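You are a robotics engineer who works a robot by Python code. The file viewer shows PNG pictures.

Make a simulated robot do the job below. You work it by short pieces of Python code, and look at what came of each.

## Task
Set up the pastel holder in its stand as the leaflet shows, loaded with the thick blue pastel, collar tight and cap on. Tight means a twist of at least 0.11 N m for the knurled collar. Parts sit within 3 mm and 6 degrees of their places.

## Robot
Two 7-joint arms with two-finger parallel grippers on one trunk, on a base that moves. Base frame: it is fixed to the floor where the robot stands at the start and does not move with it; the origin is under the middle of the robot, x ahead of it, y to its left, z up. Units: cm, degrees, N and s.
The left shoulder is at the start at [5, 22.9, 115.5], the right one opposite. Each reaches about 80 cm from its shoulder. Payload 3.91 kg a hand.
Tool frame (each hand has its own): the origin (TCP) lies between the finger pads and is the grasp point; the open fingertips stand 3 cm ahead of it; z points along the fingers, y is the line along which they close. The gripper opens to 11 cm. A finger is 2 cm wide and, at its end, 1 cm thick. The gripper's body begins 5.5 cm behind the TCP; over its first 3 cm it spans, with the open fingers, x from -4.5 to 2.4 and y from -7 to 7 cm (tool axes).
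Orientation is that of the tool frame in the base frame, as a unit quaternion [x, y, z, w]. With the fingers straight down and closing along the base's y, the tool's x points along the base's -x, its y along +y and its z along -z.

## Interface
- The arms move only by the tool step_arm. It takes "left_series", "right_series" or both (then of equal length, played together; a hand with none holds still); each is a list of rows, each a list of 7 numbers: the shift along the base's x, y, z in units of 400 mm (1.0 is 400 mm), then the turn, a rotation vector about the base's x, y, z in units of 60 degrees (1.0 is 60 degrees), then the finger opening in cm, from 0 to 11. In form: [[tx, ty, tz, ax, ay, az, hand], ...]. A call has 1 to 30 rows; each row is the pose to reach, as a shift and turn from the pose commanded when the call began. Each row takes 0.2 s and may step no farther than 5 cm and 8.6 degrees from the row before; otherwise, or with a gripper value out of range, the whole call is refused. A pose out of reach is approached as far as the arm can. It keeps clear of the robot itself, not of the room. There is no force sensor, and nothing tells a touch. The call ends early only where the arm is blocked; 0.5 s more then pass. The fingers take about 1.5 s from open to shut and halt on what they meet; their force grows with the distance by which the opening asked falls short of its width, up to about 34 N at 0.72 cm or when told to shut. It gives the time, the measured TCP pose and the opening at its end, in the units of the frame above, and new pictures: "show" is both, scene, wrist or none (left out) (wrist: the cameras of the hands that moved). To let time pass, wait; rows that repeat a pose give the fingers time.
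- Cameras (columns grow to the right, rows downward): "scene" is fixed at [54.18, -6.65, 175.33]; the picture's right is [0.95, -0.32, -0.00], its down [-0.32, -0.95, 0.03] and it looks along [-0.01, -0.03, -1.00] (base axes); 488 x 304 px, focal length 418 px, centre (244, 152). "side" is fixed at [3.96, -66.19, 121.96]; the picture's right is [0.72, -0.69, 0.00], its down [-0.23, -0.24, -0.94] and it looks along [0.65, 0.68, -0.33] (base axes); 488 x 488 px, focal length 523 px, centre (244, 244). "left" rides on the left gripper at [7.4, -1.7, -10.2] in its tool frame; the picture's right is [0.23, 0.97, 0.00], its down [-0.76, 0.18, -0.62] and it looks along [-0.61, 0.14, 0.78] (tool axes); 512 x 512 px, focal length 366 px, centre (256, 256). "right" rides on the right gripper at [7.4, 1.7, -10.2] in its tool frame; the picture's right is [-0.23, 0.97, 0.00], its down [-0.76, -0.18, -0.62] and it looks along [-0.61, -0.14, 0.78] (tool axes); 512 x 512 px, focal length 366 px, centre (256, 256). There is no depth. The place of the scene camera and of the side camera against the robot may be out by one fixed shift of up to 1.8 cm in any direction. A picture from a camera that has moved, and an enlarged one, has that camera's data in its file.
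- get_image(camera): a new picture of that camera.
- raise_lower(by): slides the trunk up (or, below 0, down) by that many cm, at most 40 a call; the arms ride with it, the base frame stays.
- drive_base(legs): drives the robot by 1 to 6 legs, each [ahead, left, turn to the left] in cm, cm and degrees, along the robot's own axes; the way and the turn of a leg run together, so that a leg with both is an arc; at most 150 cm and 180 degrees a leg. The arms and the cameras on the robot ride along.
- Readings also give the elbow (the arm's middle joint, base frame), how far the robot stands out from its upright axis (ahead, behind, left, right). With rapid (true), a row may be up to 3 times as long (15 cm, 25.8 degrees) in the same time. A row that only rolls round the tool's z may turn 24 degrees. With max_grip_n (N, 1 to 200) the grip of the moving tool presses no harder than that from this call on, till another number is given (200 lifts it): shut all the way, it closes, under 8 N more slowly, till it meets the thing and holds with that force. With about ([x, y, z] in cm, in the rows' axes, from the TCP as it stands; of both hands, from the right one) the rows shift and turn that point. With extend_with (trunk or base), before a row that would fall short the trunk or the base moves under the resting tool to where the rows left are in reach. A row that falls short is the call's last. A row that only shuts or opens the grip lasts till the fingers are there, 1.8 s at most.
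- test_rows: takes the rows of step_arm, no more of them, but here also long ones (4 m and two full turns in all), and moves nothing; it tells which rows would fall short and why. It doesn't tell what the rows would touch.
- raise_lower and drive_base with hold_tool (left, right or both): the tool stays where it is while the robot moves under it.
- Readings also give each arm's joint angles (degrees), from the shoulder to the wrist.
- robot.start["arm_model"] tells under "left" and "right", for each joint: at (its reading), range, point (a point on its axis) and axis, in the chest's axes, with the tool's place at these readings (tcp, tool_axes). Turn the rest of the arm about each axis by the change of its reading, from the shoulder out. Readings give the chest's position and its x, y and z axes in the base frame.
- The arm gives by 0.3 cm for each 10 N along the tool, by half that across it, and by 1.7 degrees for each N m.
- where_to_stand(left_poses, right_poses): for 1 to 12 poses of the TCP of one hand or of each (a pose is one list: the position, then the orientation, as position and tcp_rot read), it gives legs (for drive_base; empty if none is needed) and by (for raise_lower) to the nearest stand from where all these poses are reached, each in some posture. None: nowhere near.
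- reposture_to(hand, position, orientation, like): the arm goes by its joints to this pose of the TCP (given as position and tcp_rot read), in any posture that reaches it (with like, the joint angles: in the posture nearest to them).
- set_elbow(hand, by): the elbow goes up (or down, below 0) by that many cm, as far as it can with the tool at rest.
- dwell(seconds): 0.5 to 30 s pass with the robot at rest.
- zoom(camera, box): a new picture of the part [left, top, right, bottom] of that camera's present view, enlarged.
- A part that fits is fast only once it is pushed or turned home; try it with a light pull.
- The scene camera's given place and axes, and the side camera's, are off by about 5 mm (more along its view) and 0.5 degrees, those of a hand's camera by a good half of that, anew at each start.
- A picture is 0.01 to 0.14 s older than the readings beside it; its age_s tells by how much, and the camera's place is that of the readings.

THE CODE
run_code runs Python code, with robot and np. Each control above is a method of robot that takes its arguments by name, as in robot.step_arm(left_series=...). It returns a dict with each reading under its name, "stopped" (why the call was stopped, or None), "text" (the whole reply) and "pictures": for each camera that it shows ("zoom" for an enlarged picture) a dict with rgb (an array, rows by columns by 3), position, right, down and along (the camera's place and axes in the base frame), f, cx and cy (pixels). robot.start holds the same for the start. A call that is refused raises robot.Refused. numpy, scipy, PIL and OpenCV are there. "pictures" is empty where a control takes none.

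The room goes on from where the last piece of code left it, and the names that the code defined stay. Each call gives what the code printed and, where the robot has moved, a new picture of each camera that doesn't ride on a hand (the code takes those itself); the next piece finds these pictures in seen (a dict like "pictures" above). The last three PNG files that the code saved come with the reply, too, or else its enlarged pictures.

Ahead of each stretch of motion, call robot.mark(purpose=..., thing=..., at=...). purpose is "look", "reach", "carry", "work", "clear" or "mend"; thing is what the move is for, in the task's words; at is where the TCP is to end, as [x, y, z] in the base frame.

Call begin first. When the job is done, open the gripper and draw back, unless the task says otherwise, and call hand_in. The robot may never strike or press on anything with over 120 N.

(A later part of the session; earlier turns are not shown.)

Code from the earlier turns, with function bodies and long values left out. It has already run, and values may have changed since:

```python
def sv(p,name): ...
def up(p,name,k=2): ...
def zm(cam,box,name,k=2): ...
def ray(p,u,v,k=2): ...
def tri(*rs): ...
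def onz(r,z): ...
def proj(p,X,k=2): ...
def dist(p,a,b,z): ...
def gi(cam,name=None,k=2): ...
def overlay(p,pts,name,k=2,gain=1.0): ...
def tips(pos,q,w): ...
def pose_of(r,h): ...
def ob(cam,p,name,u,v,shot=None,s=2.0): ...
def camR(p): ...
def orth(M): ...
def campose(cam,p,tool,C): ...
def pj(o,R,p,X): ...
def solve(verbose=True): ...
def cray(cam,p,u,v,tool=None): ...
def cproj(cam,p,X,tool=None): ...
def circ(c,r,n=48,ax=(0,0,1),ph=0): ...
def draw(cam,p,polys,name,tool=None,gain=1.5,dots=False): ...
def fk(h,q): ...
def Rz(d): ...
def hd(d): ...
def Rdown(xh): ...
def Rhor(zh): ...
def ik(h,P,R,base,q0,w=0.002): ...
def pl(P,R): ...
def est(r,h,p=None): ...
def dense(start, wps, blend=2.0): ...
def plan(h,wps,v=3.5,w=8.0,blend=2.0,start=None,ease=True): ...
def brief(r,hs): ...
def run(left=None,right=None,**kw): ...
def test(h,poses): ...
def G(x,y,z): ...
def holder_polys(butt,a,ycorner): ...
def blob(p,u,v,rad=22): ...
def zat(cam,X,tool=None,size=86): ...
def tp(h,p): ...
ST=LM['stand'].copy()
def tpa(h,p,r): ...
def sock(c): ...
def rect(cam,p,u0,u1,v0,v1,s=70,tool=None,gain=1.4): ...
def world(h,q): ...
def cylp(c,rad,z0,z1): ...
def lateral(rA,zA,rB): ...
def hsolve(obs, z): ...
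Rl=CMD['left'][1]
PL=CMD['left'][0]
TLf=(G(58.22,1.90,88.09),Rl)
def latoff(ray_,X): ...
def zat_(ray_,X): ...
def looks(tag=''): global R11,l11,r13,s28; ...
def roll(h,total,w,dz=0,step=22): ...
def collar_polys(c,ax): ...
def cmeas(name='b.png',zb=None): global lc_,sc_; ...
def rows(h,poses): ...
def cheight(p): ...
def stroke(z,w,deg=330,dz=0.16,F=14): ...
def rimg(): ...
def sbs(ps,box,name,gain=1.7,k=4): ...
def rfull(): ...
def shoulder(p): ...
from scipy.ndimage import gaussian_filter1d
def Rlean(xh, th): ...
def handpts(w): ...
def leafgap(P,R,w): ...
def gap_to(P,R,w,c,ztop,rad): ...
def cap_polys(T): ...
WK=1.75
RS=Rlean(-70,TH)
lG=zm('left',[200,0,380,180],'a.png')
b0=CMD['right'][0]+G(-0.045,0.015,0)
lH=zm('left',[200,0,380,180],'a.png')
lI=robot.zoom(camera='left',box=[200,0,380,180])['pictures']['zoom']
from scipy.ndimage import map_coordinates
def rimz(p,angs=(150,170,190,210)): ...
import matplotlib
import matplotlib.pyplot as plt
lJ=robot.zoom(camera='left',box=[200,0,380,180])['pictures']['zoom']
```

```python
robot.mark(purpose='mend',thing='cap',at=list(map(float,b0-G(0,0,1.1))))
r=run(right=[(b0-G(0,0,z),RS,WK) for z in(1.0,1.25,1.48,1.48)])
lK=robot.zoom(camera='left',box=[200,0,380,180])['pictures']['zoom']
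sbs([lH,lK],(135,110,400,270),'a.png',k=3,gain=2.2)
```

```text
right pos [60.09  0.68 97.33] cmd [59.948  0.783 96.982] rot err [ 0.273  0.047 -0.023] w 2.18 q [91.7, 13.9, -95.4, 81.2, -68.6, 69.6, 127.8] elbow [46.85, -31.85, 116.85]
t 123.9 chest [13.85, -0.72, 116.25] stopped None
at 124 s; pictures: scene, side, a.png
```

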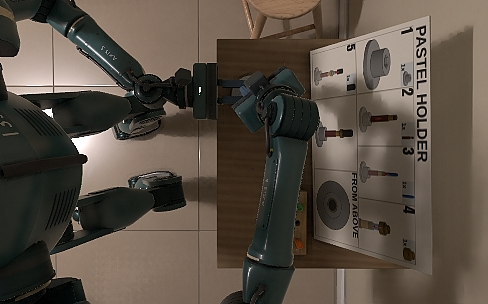

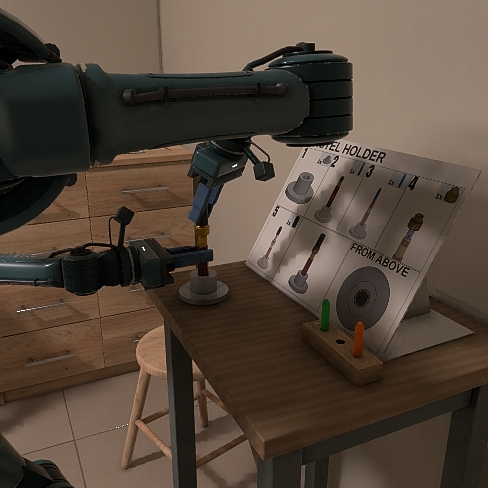

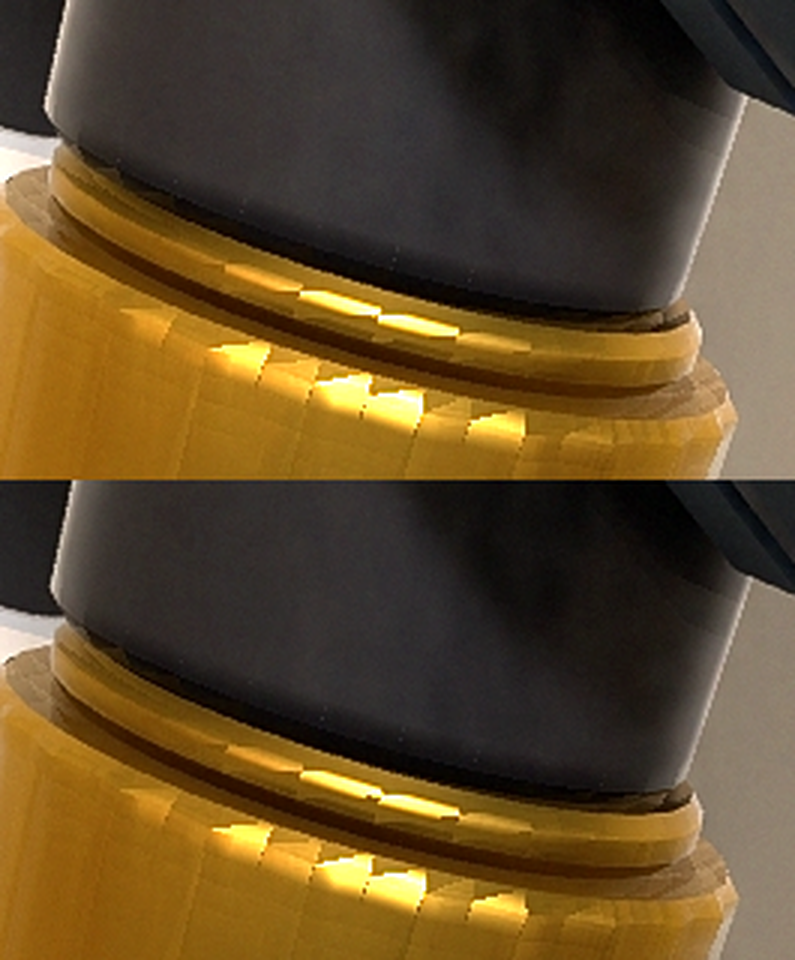

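```python
pe=b0-G(0,0,1.2); endR=pe-9*RS[:,2]+G(0,-5,1.5); endL=PL-8.5*hd(-18.7)+G(0,0,2)
robot.mark(purpose='clear',thing='cap',at=list(map(float,endR)))
r=run(right=[(pe,RS,WK),(pe,RS,4.4)])
assert r['right_width']>4
lM=robot.zoom(camera='left',box=[200,0,380,180])['pictures']['zoom']
sbs([lK,lM],(135,110,400,270),'a.png',k=3,gain=2.2)
pR=plan('right',[(pe-6*RS[:,2],RS,4.4),(endR,RS,4.4)],v=2.2,blend=1.5)
pL2=[(PL,Rl,4.4)]*3+plan('left',[(PL-4*hd(-18.7),Rl,4.4),(endL,Rl,4.4)],v=2.0,blend=1.0,start=[PL,Rl,4.4])
n=max(len(pR),len(pL2)); pR+=[pR[-1]]*(n-len(pR)); pL2+=[pL2[-1]]*(n-len(pL2))
tx=robot.test_rows(left_series=rows('left',pL2),right_series=rows('right',pR))['text']; print(tx)
if 'every row' in tx:
    robot.mark(purpose='clear',thing='pastel holder',at=list(map(float,endL)))
    r=run(left=pL2,right=pR)
s36=zat('side',G(*ST[:2],89),size=125); draw('side',s36,sock(ST)+collar_polys(G(*ST[:2],91.8),(0,0,1))[:1]+[circ(G(*ST[:2],97.42),1.1)],'b.png',gain=1.6,dots=True)
t14=zm('scene',[200,30,440,280],'c.png')
```

```text
right pos [60.02  0.74 97.2 ] cmd [59.948  0.783 97.262] rot err [-0.158  0.213  0.041] w 4.39 q [91.8, 13.6, -95.5, 81.0, -68.6, 69.9, 128.0] elbow [46.86, -31.76, 117.08]
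t 124.8 chest [13.9, -0.71, 116.23] stopped None
every row is in reach
left pos [50.22  4.66 90.03] cmd [50.133  4.572 90.08 ] rot err [ 0.013  0.08  -0.345] w 4.43 q [-8.9, 34.0, -53.2, 128.8, -72.6, -47.1, -97.7] elbow [19.34, 37.92, 89.04]
right pos [ 61.12  -7.6  106.97] cmd [ 61.2    -7.656 106.984] rot err [-0.011 -0.164 -0.045] w 4.39 q [101.6, 24.8, -91.2, 82.4, -59.9, 82.0, 122.4] elbow [44.09, -37.86, 121.68]
t 127.3 chest [13.97, -0.73, 115.64] stopped None
at 127 s; pictures: scene, side, a.png, b.png, c.png
```

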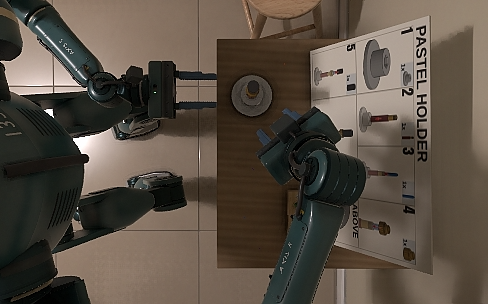

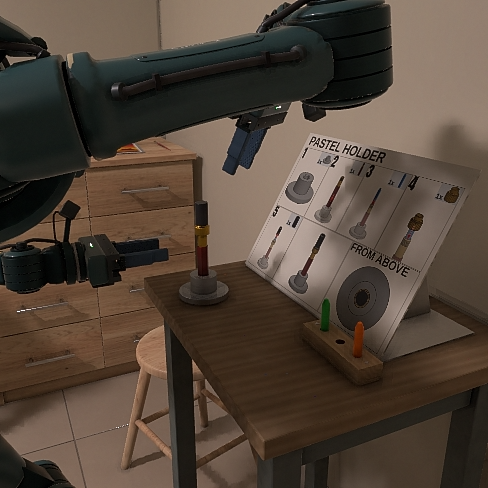

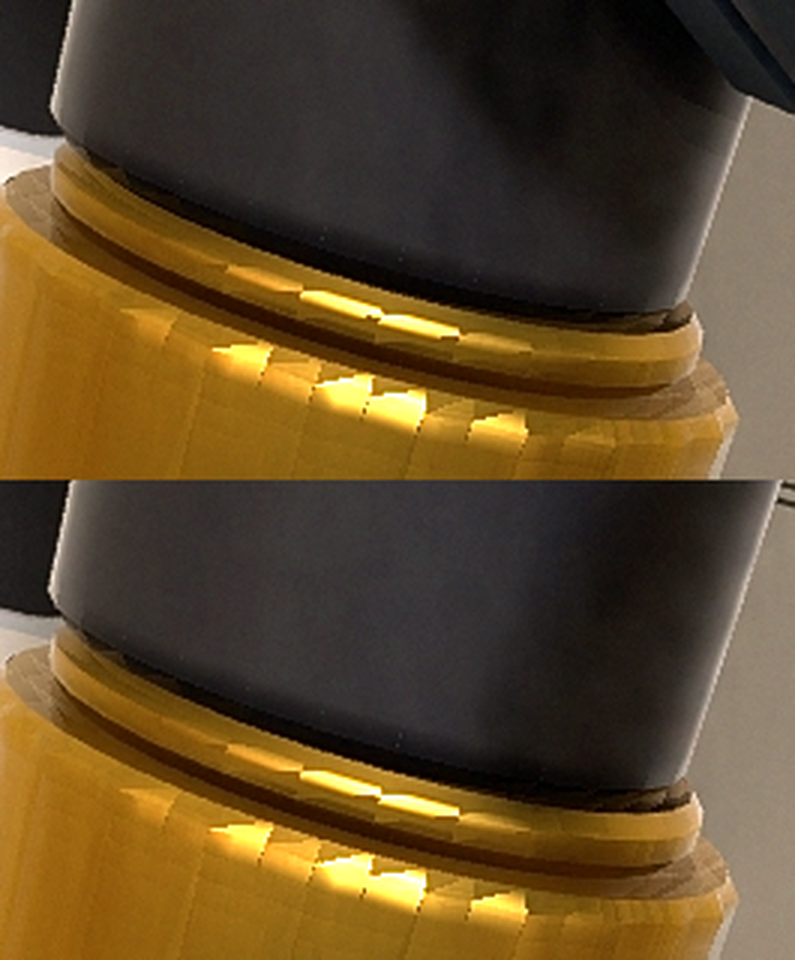

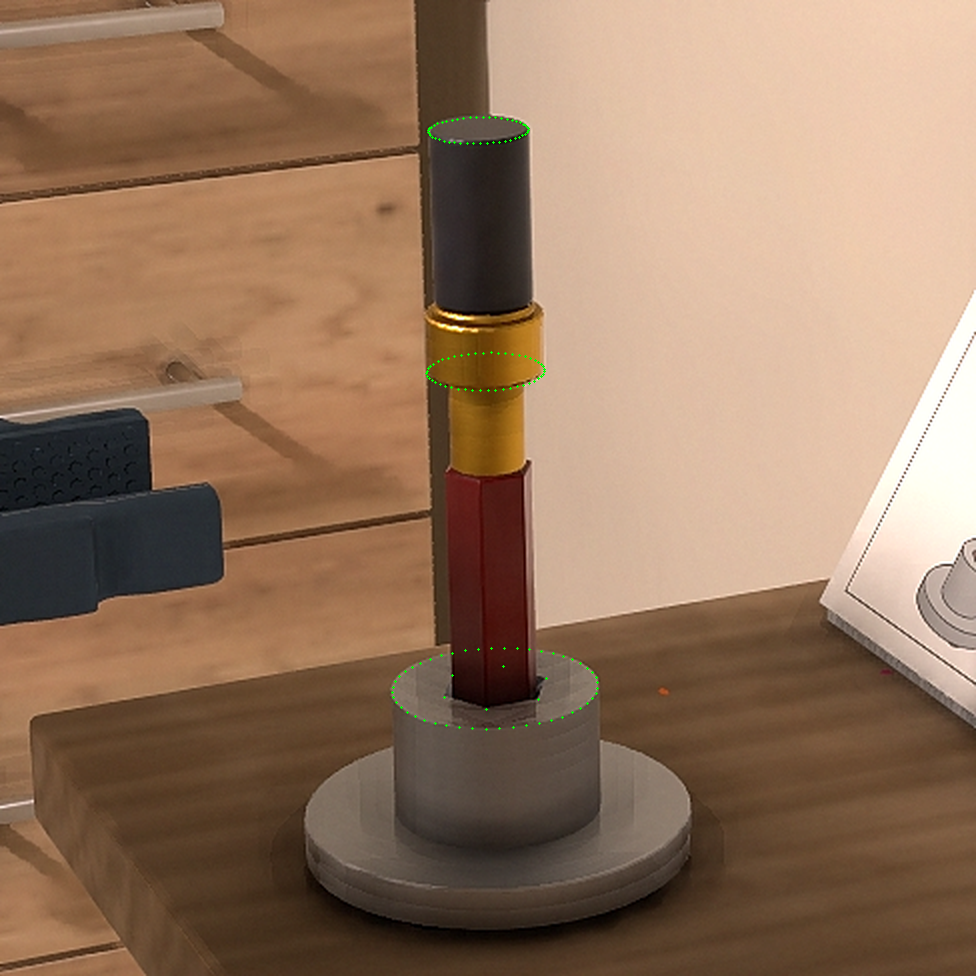

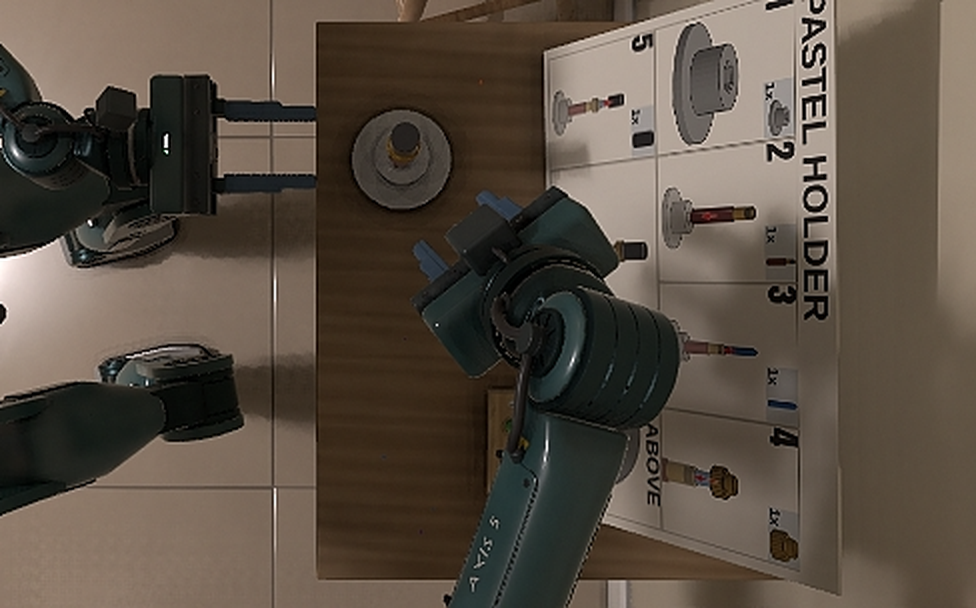

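Request:
hand_in()

```text
Handed in.
```

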